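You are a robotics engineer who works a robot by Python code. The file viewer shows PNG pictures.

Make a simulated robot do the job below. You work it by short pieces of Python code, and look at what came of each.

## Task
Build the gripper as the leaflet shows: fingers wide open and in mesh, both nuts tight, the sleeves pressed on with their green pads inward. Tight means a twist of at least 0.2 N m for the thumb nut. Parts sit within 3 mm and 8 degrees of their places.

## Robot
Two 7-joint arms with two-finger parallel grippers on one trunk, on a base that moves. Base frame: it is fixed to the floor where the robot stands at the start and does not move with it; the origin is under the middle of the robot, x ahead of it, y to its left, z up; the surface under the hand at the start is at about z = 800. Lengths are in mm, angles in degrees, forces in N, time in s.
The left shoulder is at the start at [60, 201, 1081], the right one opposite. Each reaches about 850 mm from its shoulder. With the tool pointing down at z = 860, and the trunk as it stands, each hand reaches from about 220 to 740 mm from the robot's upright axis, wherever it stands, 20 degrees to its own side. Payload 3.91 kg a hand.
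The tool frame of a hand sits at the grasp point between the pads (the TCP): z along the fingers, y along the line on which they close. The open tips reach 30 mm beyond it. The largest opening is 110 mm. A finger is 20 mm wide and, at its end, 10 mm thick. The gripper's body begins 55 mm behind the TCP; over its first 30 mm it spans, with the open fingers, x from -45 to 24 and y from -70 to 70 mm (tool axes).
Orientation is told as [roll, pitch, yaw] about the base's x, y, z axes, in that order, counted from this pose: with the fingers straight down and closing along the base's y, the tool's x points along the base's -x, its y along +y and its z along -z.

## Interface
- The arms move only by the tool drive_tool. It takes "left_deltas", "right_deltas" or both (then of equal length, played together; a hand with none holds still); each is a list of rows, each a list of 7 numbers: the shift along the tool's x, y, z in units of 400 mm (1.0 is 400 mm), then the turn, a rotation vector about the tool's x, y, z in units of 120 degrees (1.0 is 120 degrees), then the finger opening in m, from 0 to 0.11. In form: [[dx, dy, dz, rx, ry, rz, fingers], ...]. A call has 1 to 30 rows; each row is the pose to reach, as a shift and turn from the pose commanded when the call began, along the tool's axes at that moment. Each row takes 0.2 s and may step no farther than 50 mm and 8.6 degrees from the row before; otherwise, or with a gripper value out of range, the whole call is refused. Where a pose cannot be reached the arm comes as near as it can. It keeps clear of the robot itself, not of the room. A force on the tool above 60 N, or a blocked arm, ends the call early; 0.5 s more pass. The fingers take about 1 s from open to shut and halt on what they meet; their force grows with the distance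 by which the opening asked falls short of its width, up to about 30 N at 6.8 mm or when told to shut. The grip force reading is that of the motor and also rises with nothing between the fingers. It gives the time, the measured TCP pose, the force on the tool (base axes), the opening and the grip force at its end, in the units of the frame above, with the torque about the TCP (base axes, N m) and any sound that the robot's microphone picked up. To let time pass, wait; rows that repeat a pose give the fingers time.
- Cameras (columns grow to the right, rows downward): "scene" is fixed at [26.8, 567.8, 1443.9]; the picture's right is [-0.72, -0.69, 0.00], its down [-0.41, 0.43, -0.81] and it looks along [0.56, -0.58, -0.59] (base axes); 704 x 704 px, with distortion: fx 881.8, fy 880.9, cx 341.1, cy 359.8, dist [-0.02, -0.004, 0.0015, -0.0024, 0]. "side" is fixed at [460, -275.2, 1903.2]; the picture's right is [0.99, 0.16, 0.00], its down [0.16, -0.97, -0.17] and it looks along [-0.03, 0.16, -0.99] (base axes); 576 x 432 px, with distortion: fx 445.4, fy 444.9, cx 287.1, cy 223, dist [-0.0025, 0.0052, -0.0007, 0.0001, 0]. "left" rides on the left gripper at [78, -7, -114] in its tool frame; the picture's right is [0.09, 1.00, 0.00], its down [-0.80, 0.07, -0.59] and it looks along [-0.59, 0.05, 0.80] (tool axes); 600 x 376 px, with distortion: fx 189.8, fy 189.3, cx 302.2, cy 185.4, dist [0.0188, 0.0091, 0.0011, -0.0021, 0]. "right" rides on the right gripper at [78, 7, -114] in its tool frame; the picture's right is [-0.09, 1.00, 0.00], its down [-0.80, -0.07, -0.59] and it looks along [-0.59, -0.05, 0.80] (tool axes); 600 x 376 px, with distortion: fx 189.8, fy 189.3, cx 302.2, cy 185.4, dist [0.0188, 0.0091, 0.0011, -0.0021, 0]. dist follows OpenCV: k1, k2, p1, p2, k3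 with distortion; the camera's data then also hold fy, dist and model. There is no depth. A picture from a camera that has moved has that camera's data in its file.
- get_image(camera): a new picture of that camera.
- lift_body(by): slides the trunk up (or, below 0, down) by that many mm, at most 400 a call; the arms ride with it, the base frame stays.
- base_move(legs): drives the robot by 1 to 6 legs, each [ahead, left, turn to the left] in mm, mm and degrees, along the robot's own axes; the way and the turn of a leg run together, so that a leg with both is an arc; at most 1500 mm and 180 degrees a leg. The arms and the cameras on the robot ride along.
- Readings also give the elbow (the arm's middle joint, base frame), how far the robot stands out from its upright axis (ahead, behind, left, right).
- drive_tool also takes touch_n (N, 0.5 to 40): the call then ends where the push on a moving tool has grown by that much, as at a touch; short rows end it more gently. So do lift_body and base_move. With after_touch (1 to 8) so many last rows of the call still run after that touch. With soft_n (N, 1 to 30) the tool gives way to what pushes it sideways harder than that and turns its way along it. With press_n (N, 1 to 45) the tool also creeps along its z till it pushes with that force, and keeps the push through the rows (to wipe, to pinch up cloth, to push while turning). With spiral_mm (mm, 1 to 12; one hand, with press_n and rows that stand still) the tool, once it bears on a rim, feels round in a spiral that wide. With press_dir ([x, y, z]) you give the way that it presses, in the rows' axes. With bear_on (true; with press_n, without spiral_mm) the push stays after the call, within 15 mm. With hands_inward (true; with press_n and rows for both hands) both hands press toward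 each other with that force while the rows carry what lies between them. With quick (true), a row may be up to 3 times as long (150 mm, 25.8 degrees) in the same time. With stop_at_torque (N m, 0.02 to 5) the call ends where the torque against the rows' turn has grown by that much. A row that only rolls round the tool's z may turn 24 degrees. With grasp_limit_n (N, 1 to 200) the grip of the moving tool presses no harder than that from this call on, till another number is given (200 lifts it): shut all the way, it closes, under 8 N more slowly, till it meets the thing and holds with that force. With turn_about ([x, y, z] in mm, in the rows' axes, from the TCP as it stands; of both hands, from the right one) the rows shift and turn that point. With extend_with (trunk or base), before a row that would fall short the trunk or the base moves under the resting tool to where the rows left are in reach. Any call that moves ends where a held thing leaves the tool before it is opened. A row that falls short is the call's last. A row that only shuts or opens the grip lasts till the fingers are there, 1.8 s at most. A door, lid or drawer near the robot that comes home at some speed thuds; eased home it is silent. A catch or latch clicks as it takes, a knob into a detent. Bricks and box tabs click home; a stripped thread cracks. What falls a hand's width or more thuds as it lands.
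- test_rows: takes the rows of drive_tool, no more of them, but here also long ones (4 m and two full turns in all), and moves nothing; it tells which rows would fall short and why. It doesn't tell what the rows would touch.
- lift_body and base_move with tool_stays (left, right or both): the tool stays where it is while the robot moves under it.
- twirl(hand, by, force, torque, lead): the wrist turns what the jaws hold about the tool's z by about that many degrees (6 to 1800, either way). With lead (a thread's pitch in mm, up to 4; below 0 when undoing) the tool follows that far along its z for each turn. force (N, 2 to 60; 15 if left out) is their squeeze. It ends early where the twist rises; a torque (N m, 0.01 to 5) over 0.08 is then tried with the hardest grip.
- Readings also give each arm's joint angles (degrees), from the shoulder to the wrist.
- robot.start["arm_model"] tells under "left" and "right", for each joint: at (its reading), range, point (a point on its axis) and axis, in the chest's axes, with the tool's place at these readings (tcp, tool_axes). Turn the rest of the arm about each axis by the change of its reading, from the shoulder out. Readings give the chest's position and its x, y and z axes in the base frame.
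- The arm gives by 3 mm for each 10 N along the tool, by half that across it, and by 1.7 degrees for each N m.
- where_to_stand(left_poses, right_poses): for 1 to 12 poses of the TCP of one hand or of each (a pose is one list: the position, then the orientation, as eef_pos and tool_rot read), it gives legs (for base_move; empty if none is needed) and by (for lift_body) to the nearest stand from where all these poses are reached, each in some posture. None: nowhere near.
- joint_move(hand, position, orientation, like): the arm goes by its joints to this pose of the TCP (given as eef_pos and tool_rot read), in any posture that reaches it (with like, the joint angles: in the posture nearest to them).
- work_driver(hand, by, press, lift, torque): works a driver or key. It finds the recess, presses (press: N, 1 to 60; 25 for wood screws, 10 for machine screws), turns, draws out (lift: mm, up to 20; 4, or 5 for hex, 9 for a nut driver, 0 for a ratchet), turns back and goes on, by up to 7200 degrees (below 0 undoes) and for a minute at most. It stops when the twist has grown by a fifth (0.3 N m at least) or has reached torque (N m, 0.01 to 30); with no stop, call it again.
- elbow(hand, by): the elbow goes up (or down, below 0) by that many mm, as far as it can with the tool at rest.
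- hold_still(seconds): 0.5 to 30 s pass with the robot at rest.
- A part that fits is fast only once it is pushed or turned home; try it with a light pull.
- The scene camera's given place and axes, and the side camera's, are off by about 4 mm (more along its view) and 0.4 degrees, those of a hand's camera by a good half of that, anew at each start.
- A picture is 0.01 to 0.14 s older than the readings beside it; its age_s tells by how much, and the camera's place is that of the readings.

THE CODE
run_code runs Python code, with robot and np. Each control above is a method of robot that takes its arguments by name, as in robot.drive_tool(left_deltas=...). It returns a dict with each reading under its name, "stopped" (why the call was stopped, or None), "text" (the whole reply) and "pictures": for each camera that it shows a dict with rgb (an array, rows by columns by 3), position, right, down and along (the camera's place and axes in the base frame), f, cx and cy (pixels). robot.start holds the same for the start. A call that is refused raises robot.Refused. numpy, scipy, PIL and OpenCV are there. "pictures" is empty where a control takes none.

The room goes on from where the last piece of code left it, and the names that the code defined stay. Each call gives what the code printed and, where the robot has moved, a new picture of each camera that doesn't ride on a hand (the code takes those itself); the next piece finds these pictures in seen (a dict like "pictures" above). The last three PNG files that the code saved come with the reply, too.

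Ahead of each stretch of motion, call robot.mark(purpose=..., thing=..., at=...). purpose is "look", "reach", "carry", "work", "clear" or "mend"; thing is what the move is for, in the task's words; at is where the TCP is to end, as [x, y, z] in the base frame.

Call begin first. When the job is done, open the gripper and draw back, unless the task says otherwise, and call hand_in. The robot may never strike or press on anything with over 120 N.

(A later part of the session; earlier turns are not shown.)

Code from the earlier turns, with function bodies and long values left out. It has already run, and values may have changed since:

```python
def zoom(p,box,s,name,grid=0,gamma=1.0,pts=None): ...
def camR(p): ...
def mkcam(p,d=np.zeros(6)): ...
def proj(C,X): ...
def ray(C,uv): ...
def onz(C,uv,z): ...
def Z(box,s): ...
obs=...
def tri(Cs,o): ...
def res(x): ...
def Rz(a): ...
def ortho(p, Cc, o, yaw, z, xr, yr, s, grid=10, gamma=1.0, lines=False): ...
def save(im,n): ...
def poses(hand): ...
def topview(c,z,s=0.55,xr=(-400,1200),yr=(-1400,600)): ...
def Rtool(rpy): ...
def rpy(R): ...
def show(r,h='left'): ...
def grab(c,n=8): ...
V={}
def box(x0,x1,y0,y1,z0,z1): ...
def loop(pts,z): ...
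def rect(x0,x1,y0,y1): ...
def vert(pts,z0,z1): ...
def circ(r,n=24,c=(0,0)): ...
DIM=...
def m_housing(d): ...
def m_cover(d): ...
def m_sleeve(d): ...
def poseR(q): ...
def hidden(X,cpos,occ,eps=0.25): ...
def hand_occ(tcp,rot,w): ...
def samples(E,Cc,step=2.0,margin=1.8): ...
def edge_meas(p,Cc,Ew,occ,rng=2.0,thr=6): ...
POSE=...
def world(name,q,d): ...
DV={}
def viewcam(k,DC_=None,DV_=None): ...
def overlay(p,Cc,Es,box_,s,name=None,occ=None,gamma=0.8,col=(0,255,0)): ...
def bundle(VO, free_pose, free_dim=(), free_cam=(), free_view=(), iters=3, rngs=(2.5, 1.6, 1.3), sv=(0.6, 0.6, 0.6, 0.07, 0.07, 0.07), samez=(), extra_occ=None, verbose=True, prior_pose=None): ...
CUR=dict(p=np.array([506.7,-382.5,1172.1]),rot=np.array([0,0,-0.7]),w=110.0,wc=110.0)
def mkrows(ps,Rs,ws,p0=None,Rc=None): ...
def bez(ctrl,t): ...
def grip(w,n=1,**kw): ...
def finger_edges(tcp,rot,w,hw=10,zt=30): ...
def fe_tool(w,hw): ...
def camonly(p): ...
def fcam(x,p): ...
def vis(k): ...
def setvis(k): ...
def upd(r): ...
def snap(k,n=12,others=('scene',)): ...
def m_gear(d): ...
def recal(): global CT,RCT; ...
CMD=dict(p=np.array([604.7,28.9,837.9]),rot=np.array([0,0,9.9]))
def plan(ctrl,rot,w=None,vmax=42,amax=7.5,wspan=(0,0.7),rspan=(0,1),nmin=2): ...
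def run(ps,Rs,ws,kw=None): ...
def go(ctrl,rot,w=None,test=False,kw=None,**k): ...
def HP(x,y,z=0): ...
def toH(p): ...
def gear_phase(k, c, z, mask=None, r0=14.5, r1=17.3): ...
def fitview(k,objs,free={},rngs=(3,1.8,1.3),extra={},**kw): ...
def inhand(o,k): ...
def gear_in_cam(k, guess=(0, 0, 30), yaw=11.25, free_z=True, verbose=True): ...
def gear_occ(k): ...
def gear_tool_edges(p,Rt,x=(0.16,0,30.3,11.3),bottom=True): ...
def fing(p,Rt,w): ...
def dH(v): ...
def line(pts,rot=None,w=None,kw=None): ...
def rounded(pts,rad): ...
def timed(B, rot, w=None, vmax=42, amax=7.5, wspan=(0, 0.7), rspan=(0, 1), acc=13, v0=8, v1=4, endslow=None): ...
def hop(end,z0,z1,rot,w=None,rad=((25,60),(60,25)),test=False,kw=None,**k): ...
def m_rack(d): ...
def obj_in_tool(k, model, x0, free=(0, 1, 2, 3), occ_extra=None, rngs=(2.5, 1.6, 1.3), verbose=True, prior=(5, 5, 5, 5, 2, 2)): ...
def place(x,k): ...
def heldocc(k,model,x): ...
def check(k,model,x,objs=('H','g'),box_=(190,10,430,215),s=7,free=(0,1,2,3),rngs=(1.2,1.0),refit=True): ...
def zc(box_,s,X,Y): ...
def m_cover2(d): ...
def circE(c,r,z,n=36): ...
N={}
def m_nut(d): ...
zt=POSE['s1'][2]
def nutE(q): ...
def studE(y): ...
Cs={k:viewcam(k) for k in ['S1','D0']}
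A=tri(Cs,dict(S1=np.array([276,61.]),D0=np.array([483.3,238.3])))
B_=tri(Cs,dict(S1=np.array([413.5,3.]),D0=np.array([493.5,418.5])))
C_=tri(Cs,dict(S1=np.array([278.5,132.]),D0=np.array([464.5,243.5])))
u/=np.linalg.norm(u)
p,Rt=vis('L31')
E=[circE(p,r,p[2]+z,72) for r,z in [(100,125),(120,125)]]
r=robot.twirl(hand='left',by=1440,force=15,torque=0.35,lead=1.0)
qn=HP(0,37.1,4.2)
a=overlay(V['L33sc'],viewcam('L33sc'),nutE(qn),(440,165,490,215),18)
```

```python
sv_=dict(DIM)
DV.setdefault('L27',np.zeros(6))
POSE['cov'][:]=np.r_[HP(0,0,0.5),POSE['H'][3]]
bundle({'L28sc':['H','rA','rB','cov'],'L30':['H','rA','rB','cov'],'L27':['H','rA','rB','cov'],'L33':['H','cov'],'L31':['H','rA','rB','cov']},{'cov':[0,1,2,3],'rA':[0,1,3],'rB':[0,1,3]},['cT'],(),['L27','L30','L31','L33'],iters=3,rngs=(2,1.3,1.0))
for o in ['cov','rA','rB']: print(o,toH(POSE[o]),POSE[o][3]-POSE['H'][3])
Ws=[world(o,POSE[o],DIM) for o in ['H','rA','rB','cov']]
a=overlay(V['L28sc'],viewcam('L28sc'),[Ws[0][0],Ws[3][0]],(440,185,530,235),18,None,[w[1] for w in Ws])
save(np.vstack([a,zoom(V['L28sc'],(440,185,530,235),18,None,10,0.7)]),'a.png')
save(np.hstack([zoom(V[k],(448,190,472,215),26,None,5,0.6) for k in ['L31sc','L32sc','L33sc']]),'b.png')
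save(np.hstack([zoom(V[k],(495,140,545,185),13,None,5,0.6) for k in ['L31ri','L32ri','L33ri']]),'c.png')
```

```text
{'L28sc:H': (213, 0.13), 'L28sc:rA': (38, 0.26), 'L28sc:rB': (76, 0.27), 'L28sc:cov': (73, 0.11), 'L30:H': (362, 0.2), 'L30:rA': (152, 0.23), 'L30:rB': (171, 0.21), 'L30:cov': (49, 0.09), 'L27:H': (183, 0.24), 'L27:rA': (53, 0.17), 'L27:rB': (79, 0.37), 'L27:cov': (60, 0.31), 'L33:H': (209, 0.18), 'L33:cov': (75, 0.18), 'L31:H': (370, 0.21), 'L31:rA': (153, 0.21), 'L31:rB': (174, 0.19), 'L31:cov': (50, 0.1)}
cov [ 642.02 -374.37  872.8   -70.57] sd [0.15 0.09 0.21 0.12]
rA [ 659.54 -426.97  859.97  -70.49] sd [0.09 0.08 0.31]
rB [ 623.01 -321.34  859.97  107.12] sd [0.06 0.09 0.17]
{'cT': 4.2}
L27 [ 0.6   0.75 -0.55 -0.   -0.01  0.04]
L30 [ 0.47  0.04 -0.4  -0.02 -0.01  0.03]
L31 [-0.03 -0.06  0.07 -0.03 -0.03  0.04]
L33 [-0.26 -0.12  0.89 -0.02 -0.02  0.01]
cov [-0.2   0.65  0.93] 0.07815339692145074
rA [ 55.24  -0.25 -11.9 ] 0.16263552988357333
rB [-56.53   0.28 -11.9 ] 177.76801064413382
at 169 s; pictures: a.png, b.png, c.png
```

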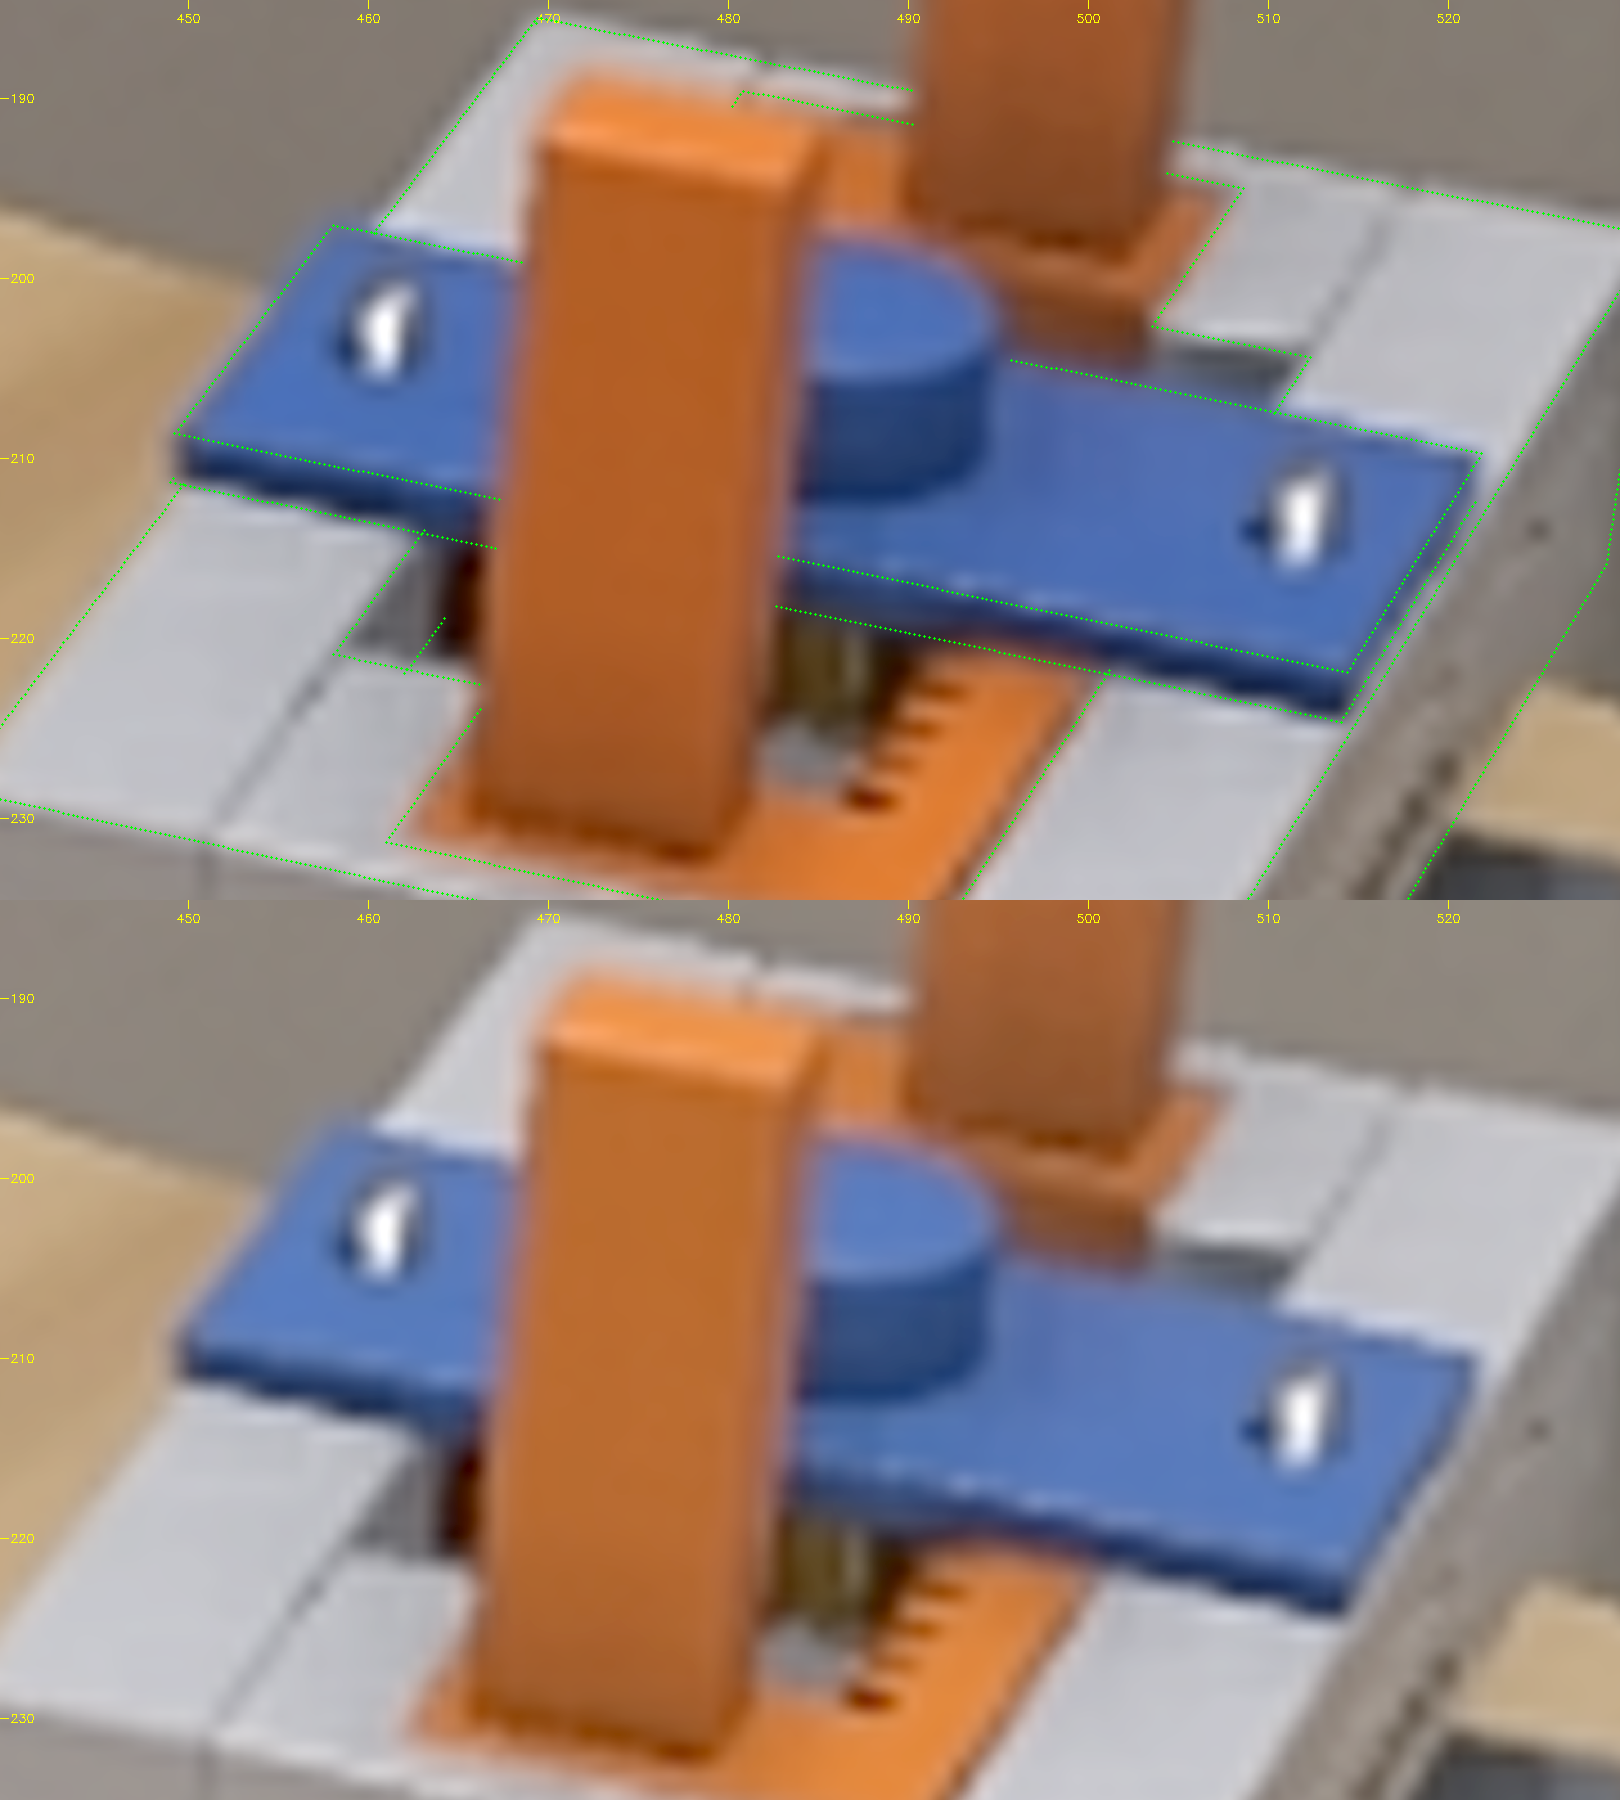

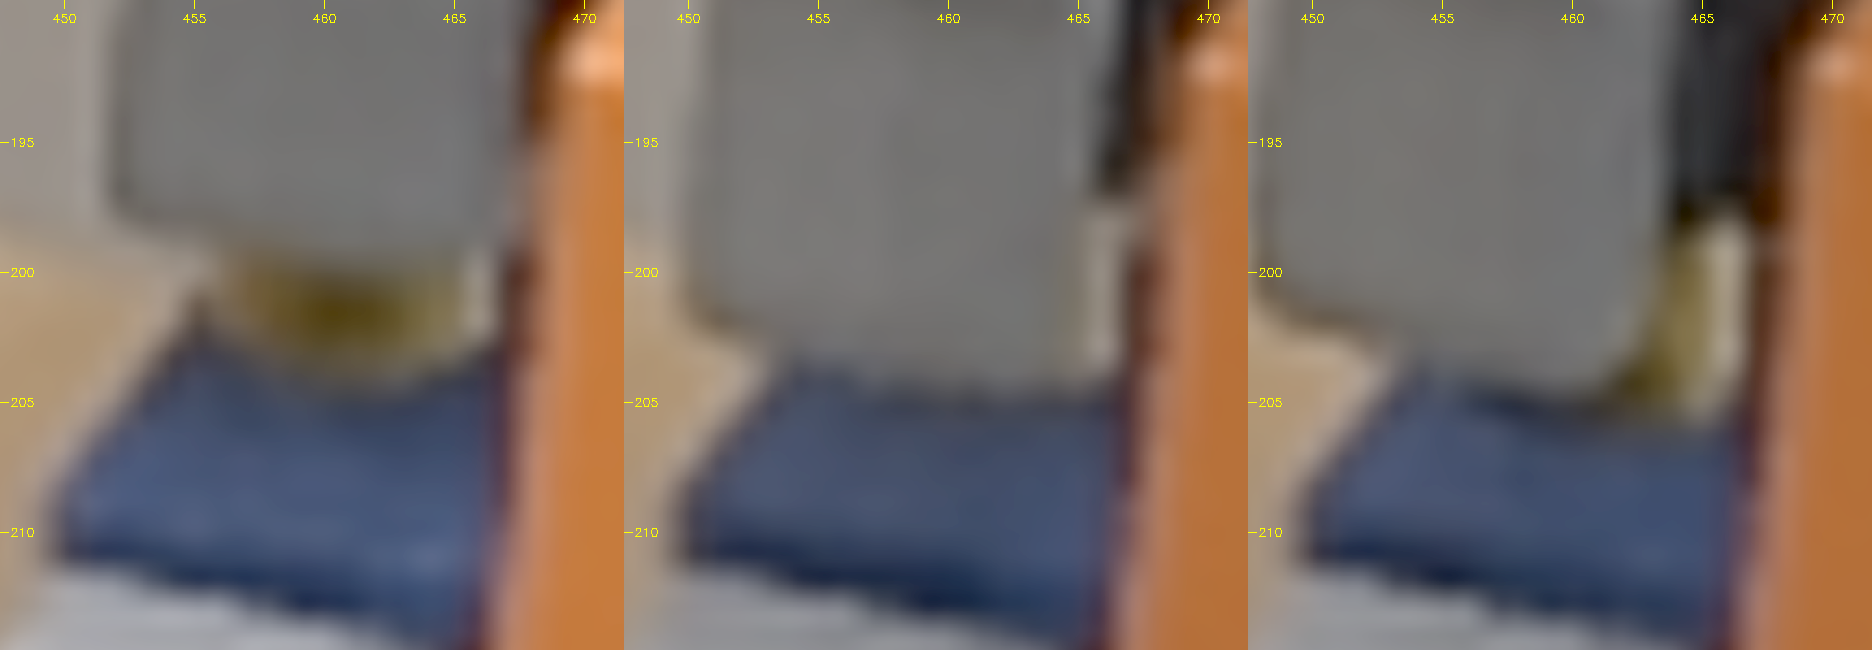

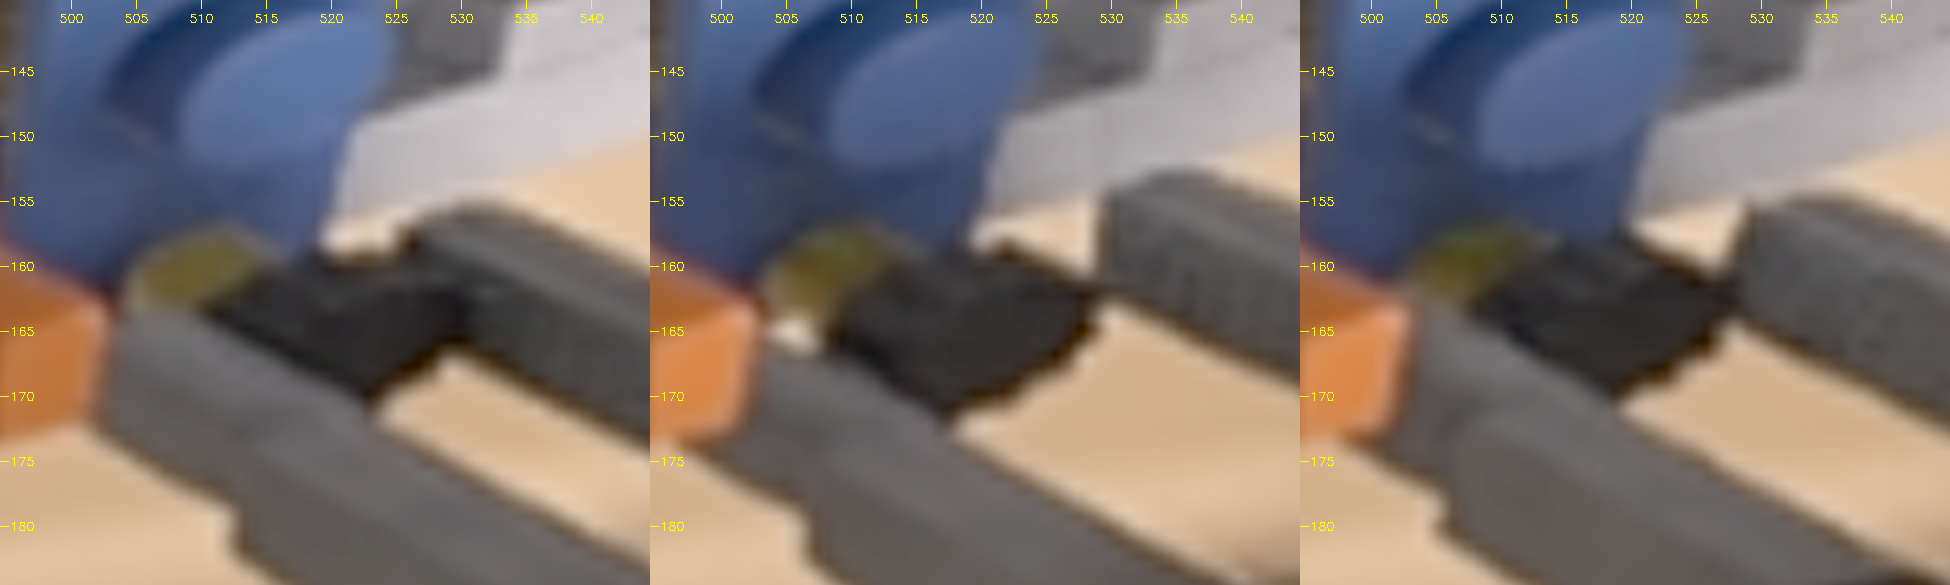

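```python
def twist(angles,stop=0.36,still=3):
    rows=[[0,0,0,0,0,a/120,0.0] for a in list(angles)+[angles[-1]]*still]
    r=robot.drive_tool(left_deltas=rows,stop_at_torque=stop); upd(r); CMD.update(rot=CUR['rot'].copy()); return r
CMD['p']=CUR['p'].copy()
grip(0)
snap('L34',12,())
r=twist(np.arange(1,9)*1.5)
snap('L35',12,())
save(np.hstack([zoom(V[k],(275,130,335,190),14,None,10,0.45) for k in ['L34','L35']]),'a.png')
```

```text
t 169.5 stop None pos [674.2, -362.1, 918.9] rot [0.4, -0.3, -166.5] F [-0.3, 0.4, 0.4] T [-0.01, 0.02, -0.03] w 24.6 gf 30.3
   >> left joints allow a turn about the tool's z of: [50.0, -360.0]
   cam-derived [ 677.06 -362.26  922.3 ] [   0.47   -0.37 -166.41]
t 173.4 stop None pos [674.3, -362.1, 918.9] rot [0.3, 0.0, -178.1] F [2.2, 0.3, 1.9] T [-0.01, -0.01, 0.08] w 24.6 gf 29.9
   >> left joints allow a turn about the tool's z of: [40.0, -360.0]
   cam-derived [ 678.43 -363.34  921.43] [   0.36   -0.18 -178.14]
at 173 s; pictures: scene, side, a.png
```

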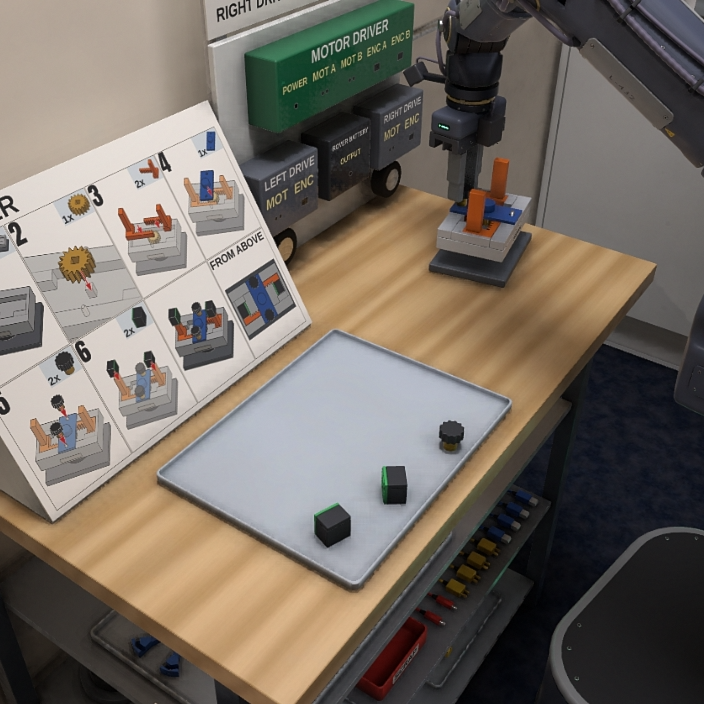

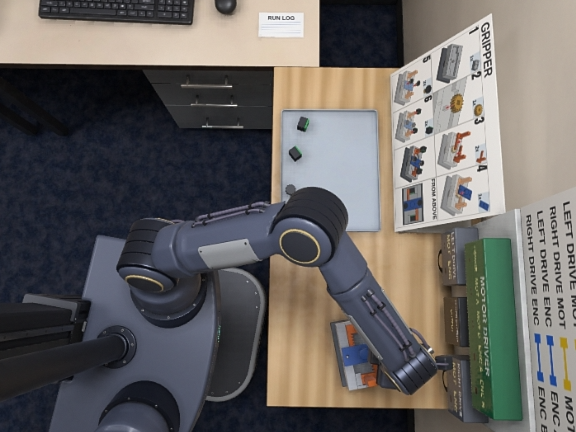

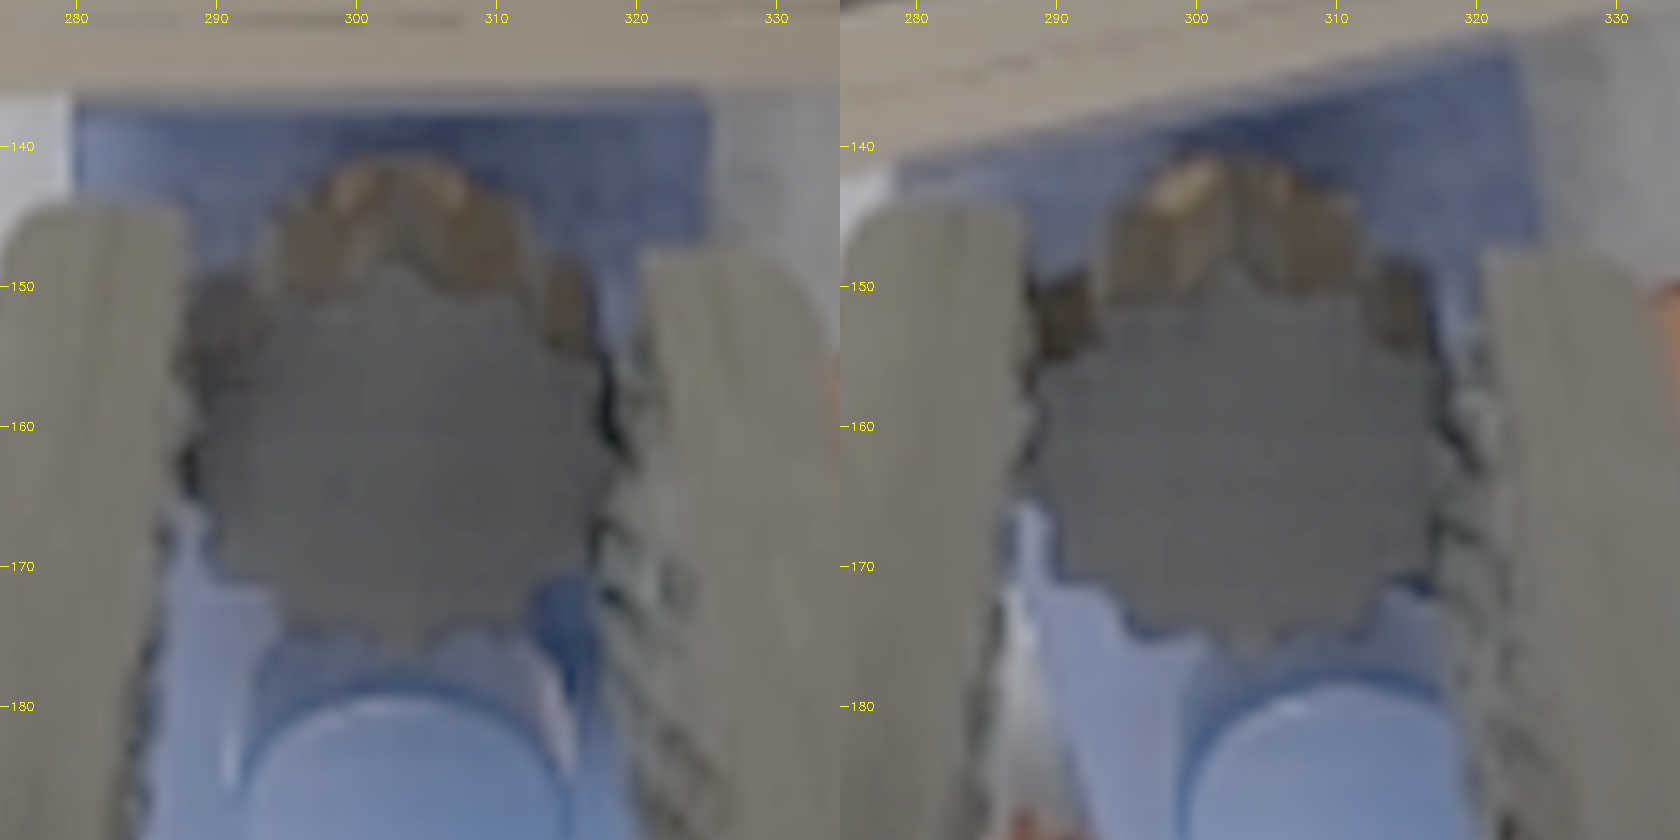

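```python
r=twist(np.arange(1,12)*3.0,stop=0.27,still=0)
snap('L36',12,())
save(np.hstack([zoom(V[k],(275,130,335,190),14,None,10,0.45) for k in ['L35','L36']]),'a.png')
print(r['text'])
```

```text
t 178.2 stop stopped in row 11 (left hand): the torque grew by the amount asked; the commanded pose is now the measured one pos [674.3, -361.9, 918.8] rot [0.6, 0.1, 150.8] F [-1.8, -1.9, 1.1] T [-0.07, -0.08, -0.17] w 24.5 gf 30.4
   >> left joints allow a turn about the tool's z of: [10.0, -360.0]
   >> stopped in row 11 (left hand): the torque grew by the amount asked; the commanded pose is now the measured one
   cam-derived [ 677.78 -363.72  921.07] [  0.49   0.1  150.73]
t: 178.2
left_eef_pos: [674.3, -361.9, 918.8]
left_tool_rot: [0.6, 0.1, 150.8]
left_wrist_force: [-1.8, -1.9, 1.1]
left_torque: [-0.07, -0.08, -0.17]
left_gripper_width: 24.5
left_finger_force: 30.4
left_joint angles: [3.7, 54.7, 29.4, 81.3, -48.4, 64.4, -164.7]
left_elbow: [472.1, -163.0, 1257.9]
right_eef_pos: [529.5, -755.6, 1102.4]
right_tool_rot: [0.1, 0.1, -0.8]
right_wrist_force: [0.3, 0.3, -0.6]
right_torque: [-0.03, 0.02, 0.0]
right_gripper_width: 110.0
right_finger_force: 0.0
right_joint angles: [-10.6, 6.5, -15.9, 99.7, -19.0, 73.0, 0.3]
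right_elbow: [226.7, -751.0, 1399.6]
left joints allow a turn about the tool's z of: [10.0, -360.0]
trunk travel left (down, up): [-525.0, 65.0]
robot x, y, heading: [135.5, -442.5, -0.7]
stands out: [638.0, 287.0, 363.0, 379.0]
chest position: [136.1, -441.6, 1080.7]
chest axes: [[0.9999, -0.0139, -0.0019], [0.0139, 0.9999, 0.0005], [0.0019, -0.0006, 1.0]]
stopped in row 11 (left hand): the torque grew by the amount asked; the commanded pose is now the measured one
at 178 s; pictures: scene, side, a.png
```

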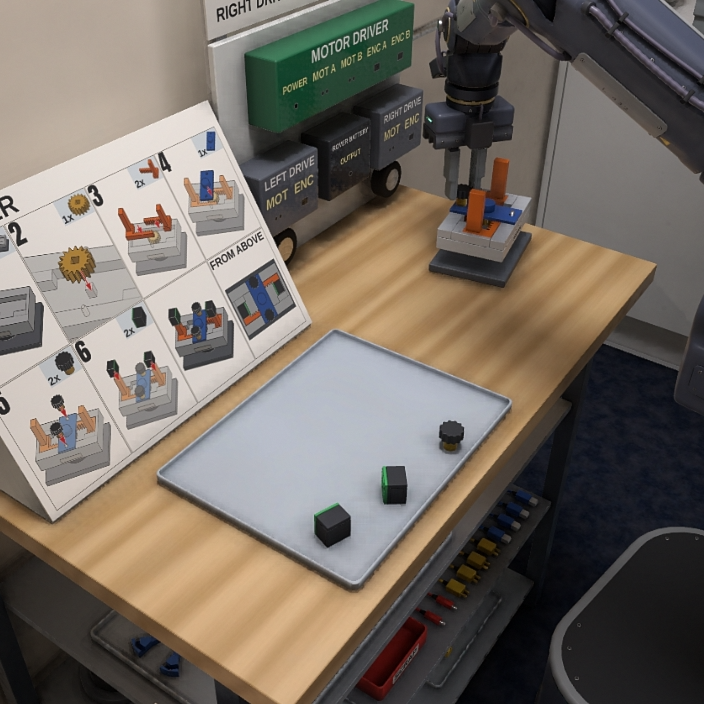

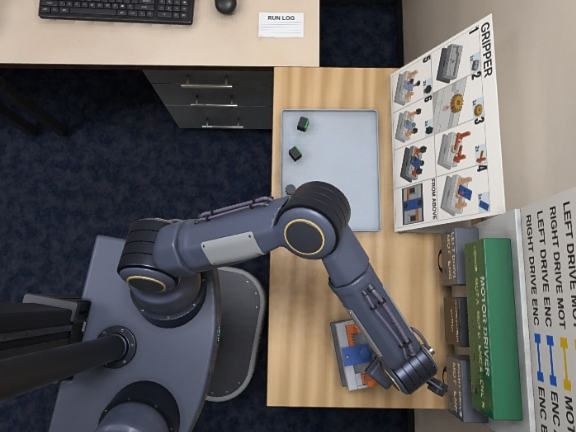

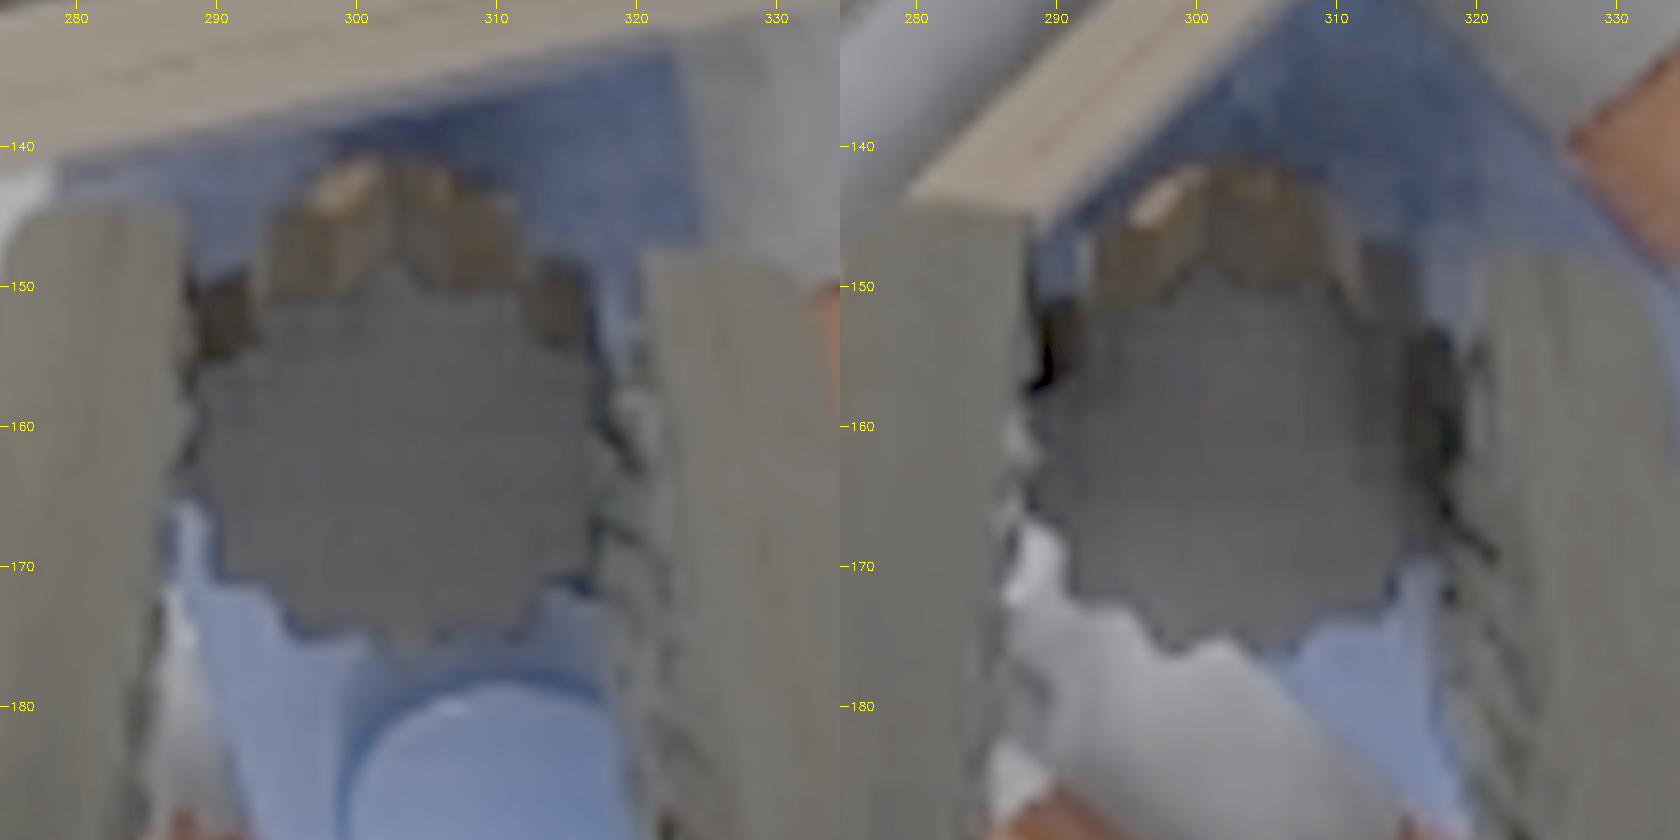

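```python
r=robot.drive_tool(left_deltas=[[0,0,0,0,0,a/120,0.0] for a in (2.5,5)]); upd(r); CMD.update(rot=CUR['rot'].copy())
snap('L37',12,())
save(np.hstack([zoom(V[k],(275,130,335,190),14,None,10,0.45) for k in ['L36','L37']]),'a.png')
```

```text
t 178.8 stop None pos [674.4, -361.9, 918.7] rot [0.5, 0.1, 147.1] F [-1.1, -1.9, 1.4] T [0.03, 0.02, 0.36] w 24.5 gf 30.0
   >> left joints allow a turn about the tool's z of: [10.0, -360.0]
   cam-derived [ 678.17 -363.    921.  ] [  0.48   0.08 147.03]
at 179 s; pictures: scene, side, a.png
```

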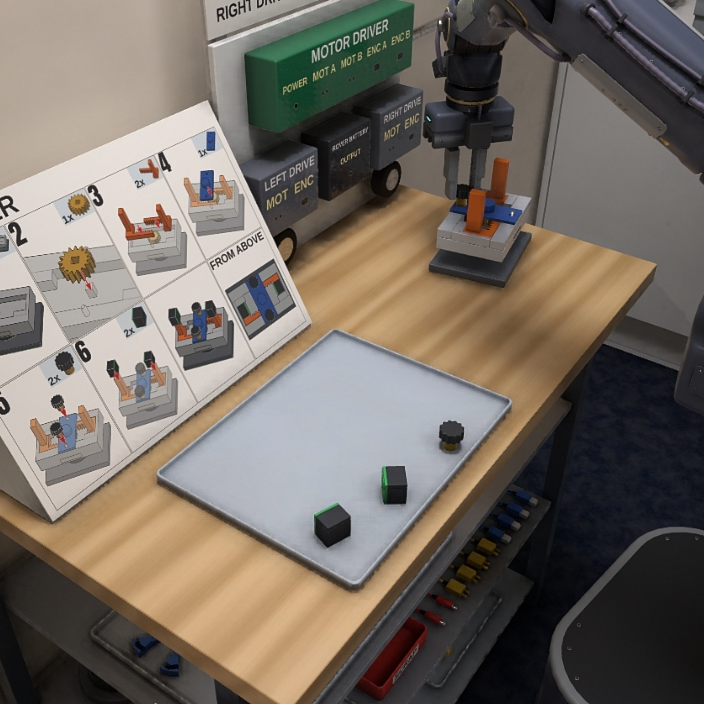

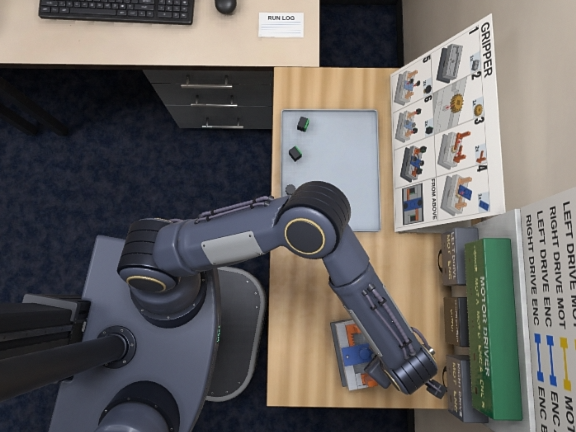

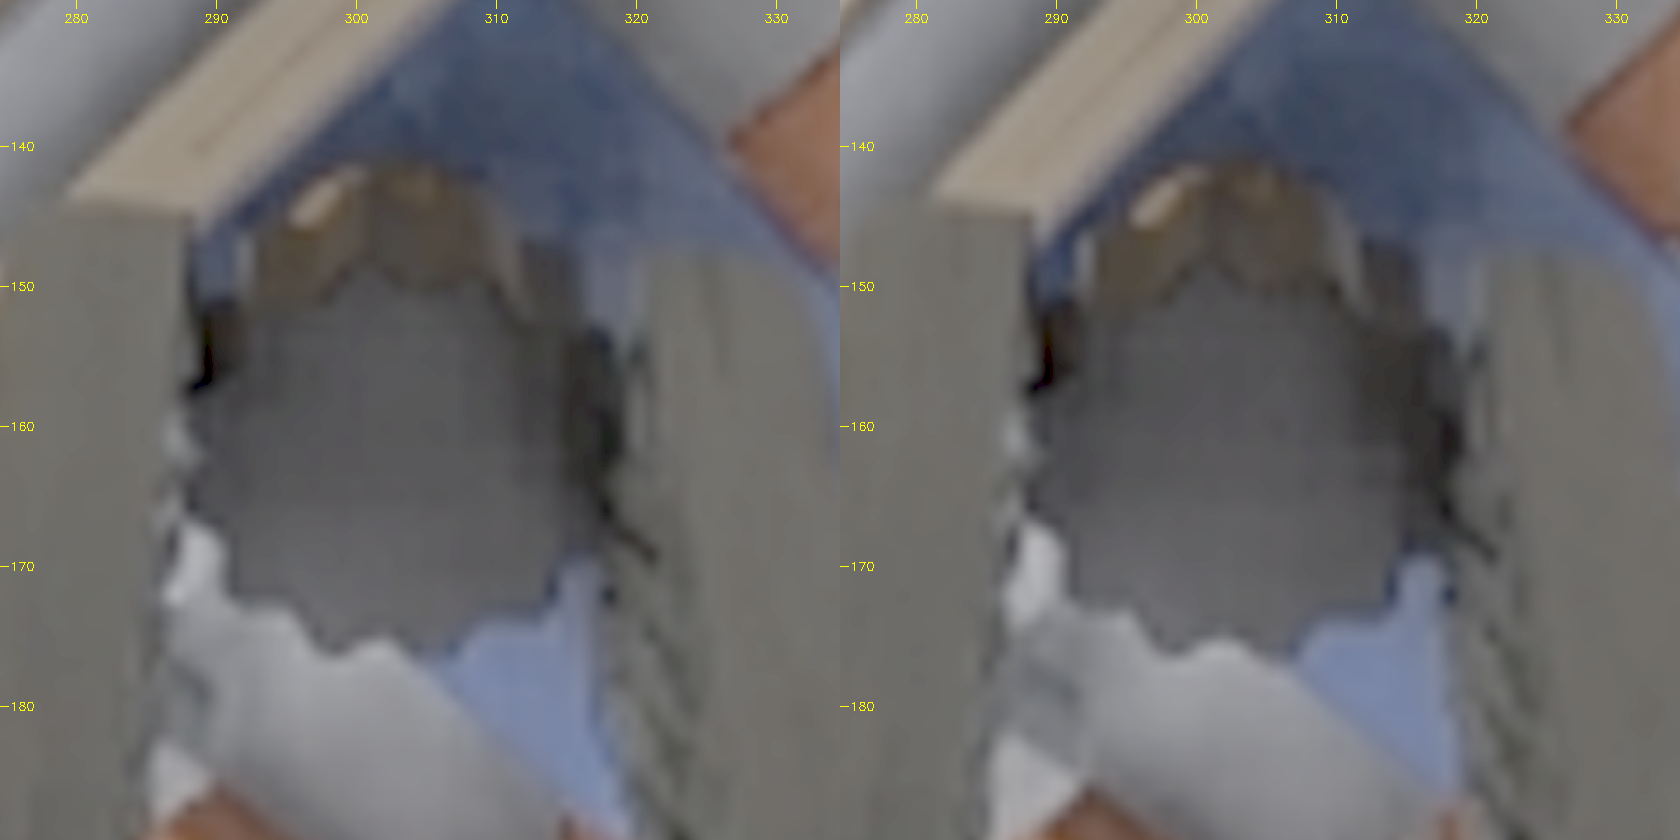

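```python
robot.mark(purpose='clear',thing='first thumb nut',at=[676,-362,975])
grip(42)
snap('L38',12,('scene',))
fitview('L38',['H','cov']); 
CMD['p']=CUR['p'].copy(); CMD['rot']=CUR['rot'].copy(); CMD['rot'][2]-=360; print(CMD)
n1=onz(viewcam('L0'),obs['nut1']['left'],zt+24); print(n1, N[1], onz(viewcam('D0'),obs['nut1']['side'],zt+24),onz(viewcam('S1'),obs['nut1']['scene'],zt+24))
POSE['n1']=np.r_[420.7,-17.9,zt,-8.]
q=POSE['n1']; end=[q[0],q[1],zt+13+30]
args=dict(z0=1005,z1=915,rot=[0,0,-83],w=42,rad=((30,45),(70,40)),rspan=(0.07,0.9),endslow=(5,4),v1=2,amax=8.2)
ps=hop(end,test=True,**args); print(np.c_[[toH(p)-[0,0,30] for p in ps],ps[:,3]])
```

```text
t 179.7 stop None pos [676.3, -360.6, 918.4] rot [0.4, 0.1, 146.4] F [-0.3, 0.0, 0.6] T [0.02, -0.03, -0.01] w 42.2 gf 0.1
   >> left joints allow a turn about the tool's z of: [10.0, -360.0]
   cam-derived [ 678.26 -362.48  920.51] [  0.59   0.01 146.34]
{'L38:H': (220, 0.14), 'L38:cov': (22, 0.31)}
L38 [-0.06  0.59  1.37 -0.07  0.03 -0.02]
vis [ 677.02 -361.8   919.86] [  0.61  -0.06 146.37] reading [ 678.26 -362.48  920.51] [  0.59   0.01 146.34]
   err vs cmd [ 0.86  0.71 -1.26] [ 0.12 -0.14 -0.66]
{'p': array([ 677.02, -361.8 ,  919.86]), 'rot': array([   0.61,   -0.06, -213.63])}
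[420.24 -17.13 830.71] [420.65 -17.7  830.04] [421.28 -18.17 830.71] [420.78 -17.6  830.71]
23 every row is in reach
[[  -0.46   37.83   31.69  146.37]
 [  -0.46   37.83   57.42  146.47]
 [  -6.09   36.07   89.82  154.17]
 [ -34.42   27.22   95.36  162.06]
 [ -61.49   18.76   89.71  169.94]
 [ -87.08   10.77   84.09  177.83]
 [-111.66    3.09   78.68 -174.28]
 [-135.56   -4.37   73.43 -166.4 ]
 [-159.03  -11.7    68.27 -158.51]
 [-182.25  -18.96   63.16 -150.62]
 [-205.43  -26.2    58.07 -142.74]
 [-228.73  -33.48   52.95 -134.85]
 [-252.35  -40.86   47.76 -126.96]
 [-276.5   -48.4    42.45 -119.08]
 [-301.46  -56.2    36.96 -111.19]
 [-327.57  -64.36   31.22 -103.31]
 [-355.31  -73.02   24.82  -95.42]
 [-384.16  -82.03   13.2   -87.53]
 [-405.25  -88.62   -7.45  -83.  ]
 [-409.86  -90.06  -28.88  -83.  ]
 [-409.86  -90.06  -42.71  -83.  ]
 [-409.86  -90.06  -48.54  -83.  ]
 [-409.86  -90.06  -52.16  -83.  ]]
at 180 s; pictures: scene, side
```

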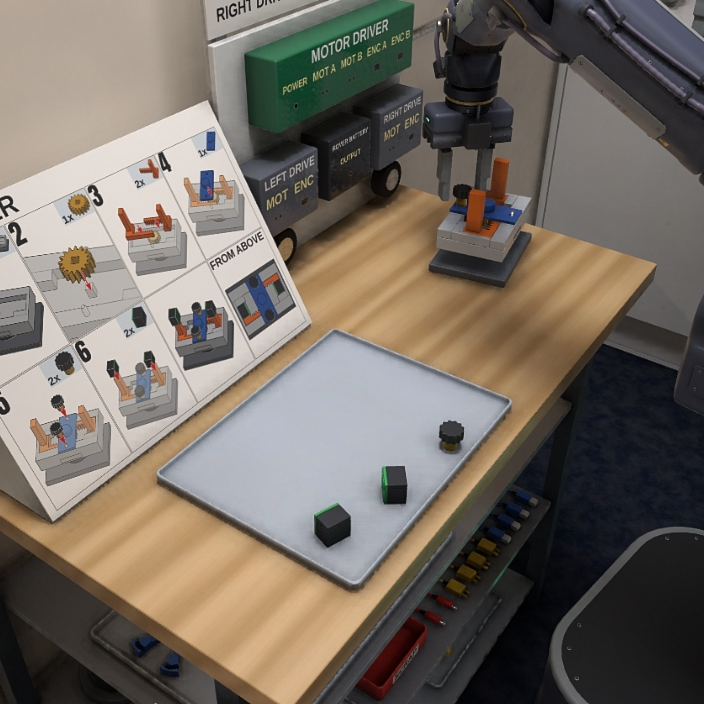

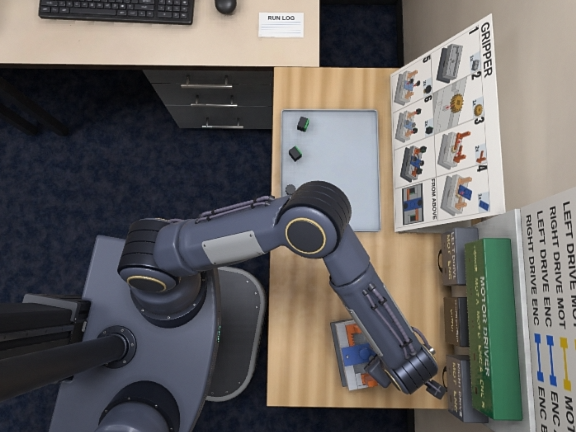

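```python
robot.mark(purpose='reach',thing='second thumb nut',at=[421,-18,847])
CMD['rot'][:2]=[0.45,0]
args=dict(z0=1005,z1=925,rot=[0,0,-83],w=42,rad=((30,45),(70,35)),rspan=(0.07,0.93),amax=8.2)
hop(np.array(end)+[0,0,22],**args)
snap('L39',12,('scene',))
fitview('L39',['s1','s2','n1'],{'n1':[0,1,3]},rngs=(3,1.6,1.2),extra={'L0':['n1'],'S1':['n1']}); inhand('n1','L39')
overlay(V['L39'],viewcam('L39'),[world(o,POSE[o],DIM)[0] for o in ['s1','s2','n1']],(200,0,420,215),7,'a.png');
```

```text
t 184.5 stop None pos [420.6, -16.0, 870.8] rot [0.1, -0.2, -83.2] F [-0.2, 0.5, -0.5] T [-0.01, -0.02, -0.02] w 42.2 gf 0.0
   >> left joints allow a turn about the tool's z of: [90.0, -360.0]
   cam-derived [421.63 -15.65 872.52] [  0.08  -0.27 -83.14]
   err vs cmd [0.93 2.25 0.8 ] [ 0.08 -0.27 -0.14]
{'L39:s1': (64, 0.07)}
n1 [420.7  -17.9  806.71  -8.  ] sd [10. 10. 10.]
L39 [-0.53  0.42  0.45 -0.02 -0.01 -0.02]
vis [421.23 -16.4  872.43] [  0.06  -0.29 -83.13] reading [421.63 -15.65 872.52] [  0.08  -0.27 -83.14]
   err vs cmd [0.53 1.5  0.72] [ 0.06 -0.29 -0.13]
n1 in tool [-1.09 -0.78 65.72] yaw rel 75.13484594676497
at 184 s; pictures: scene, side, a.png
```

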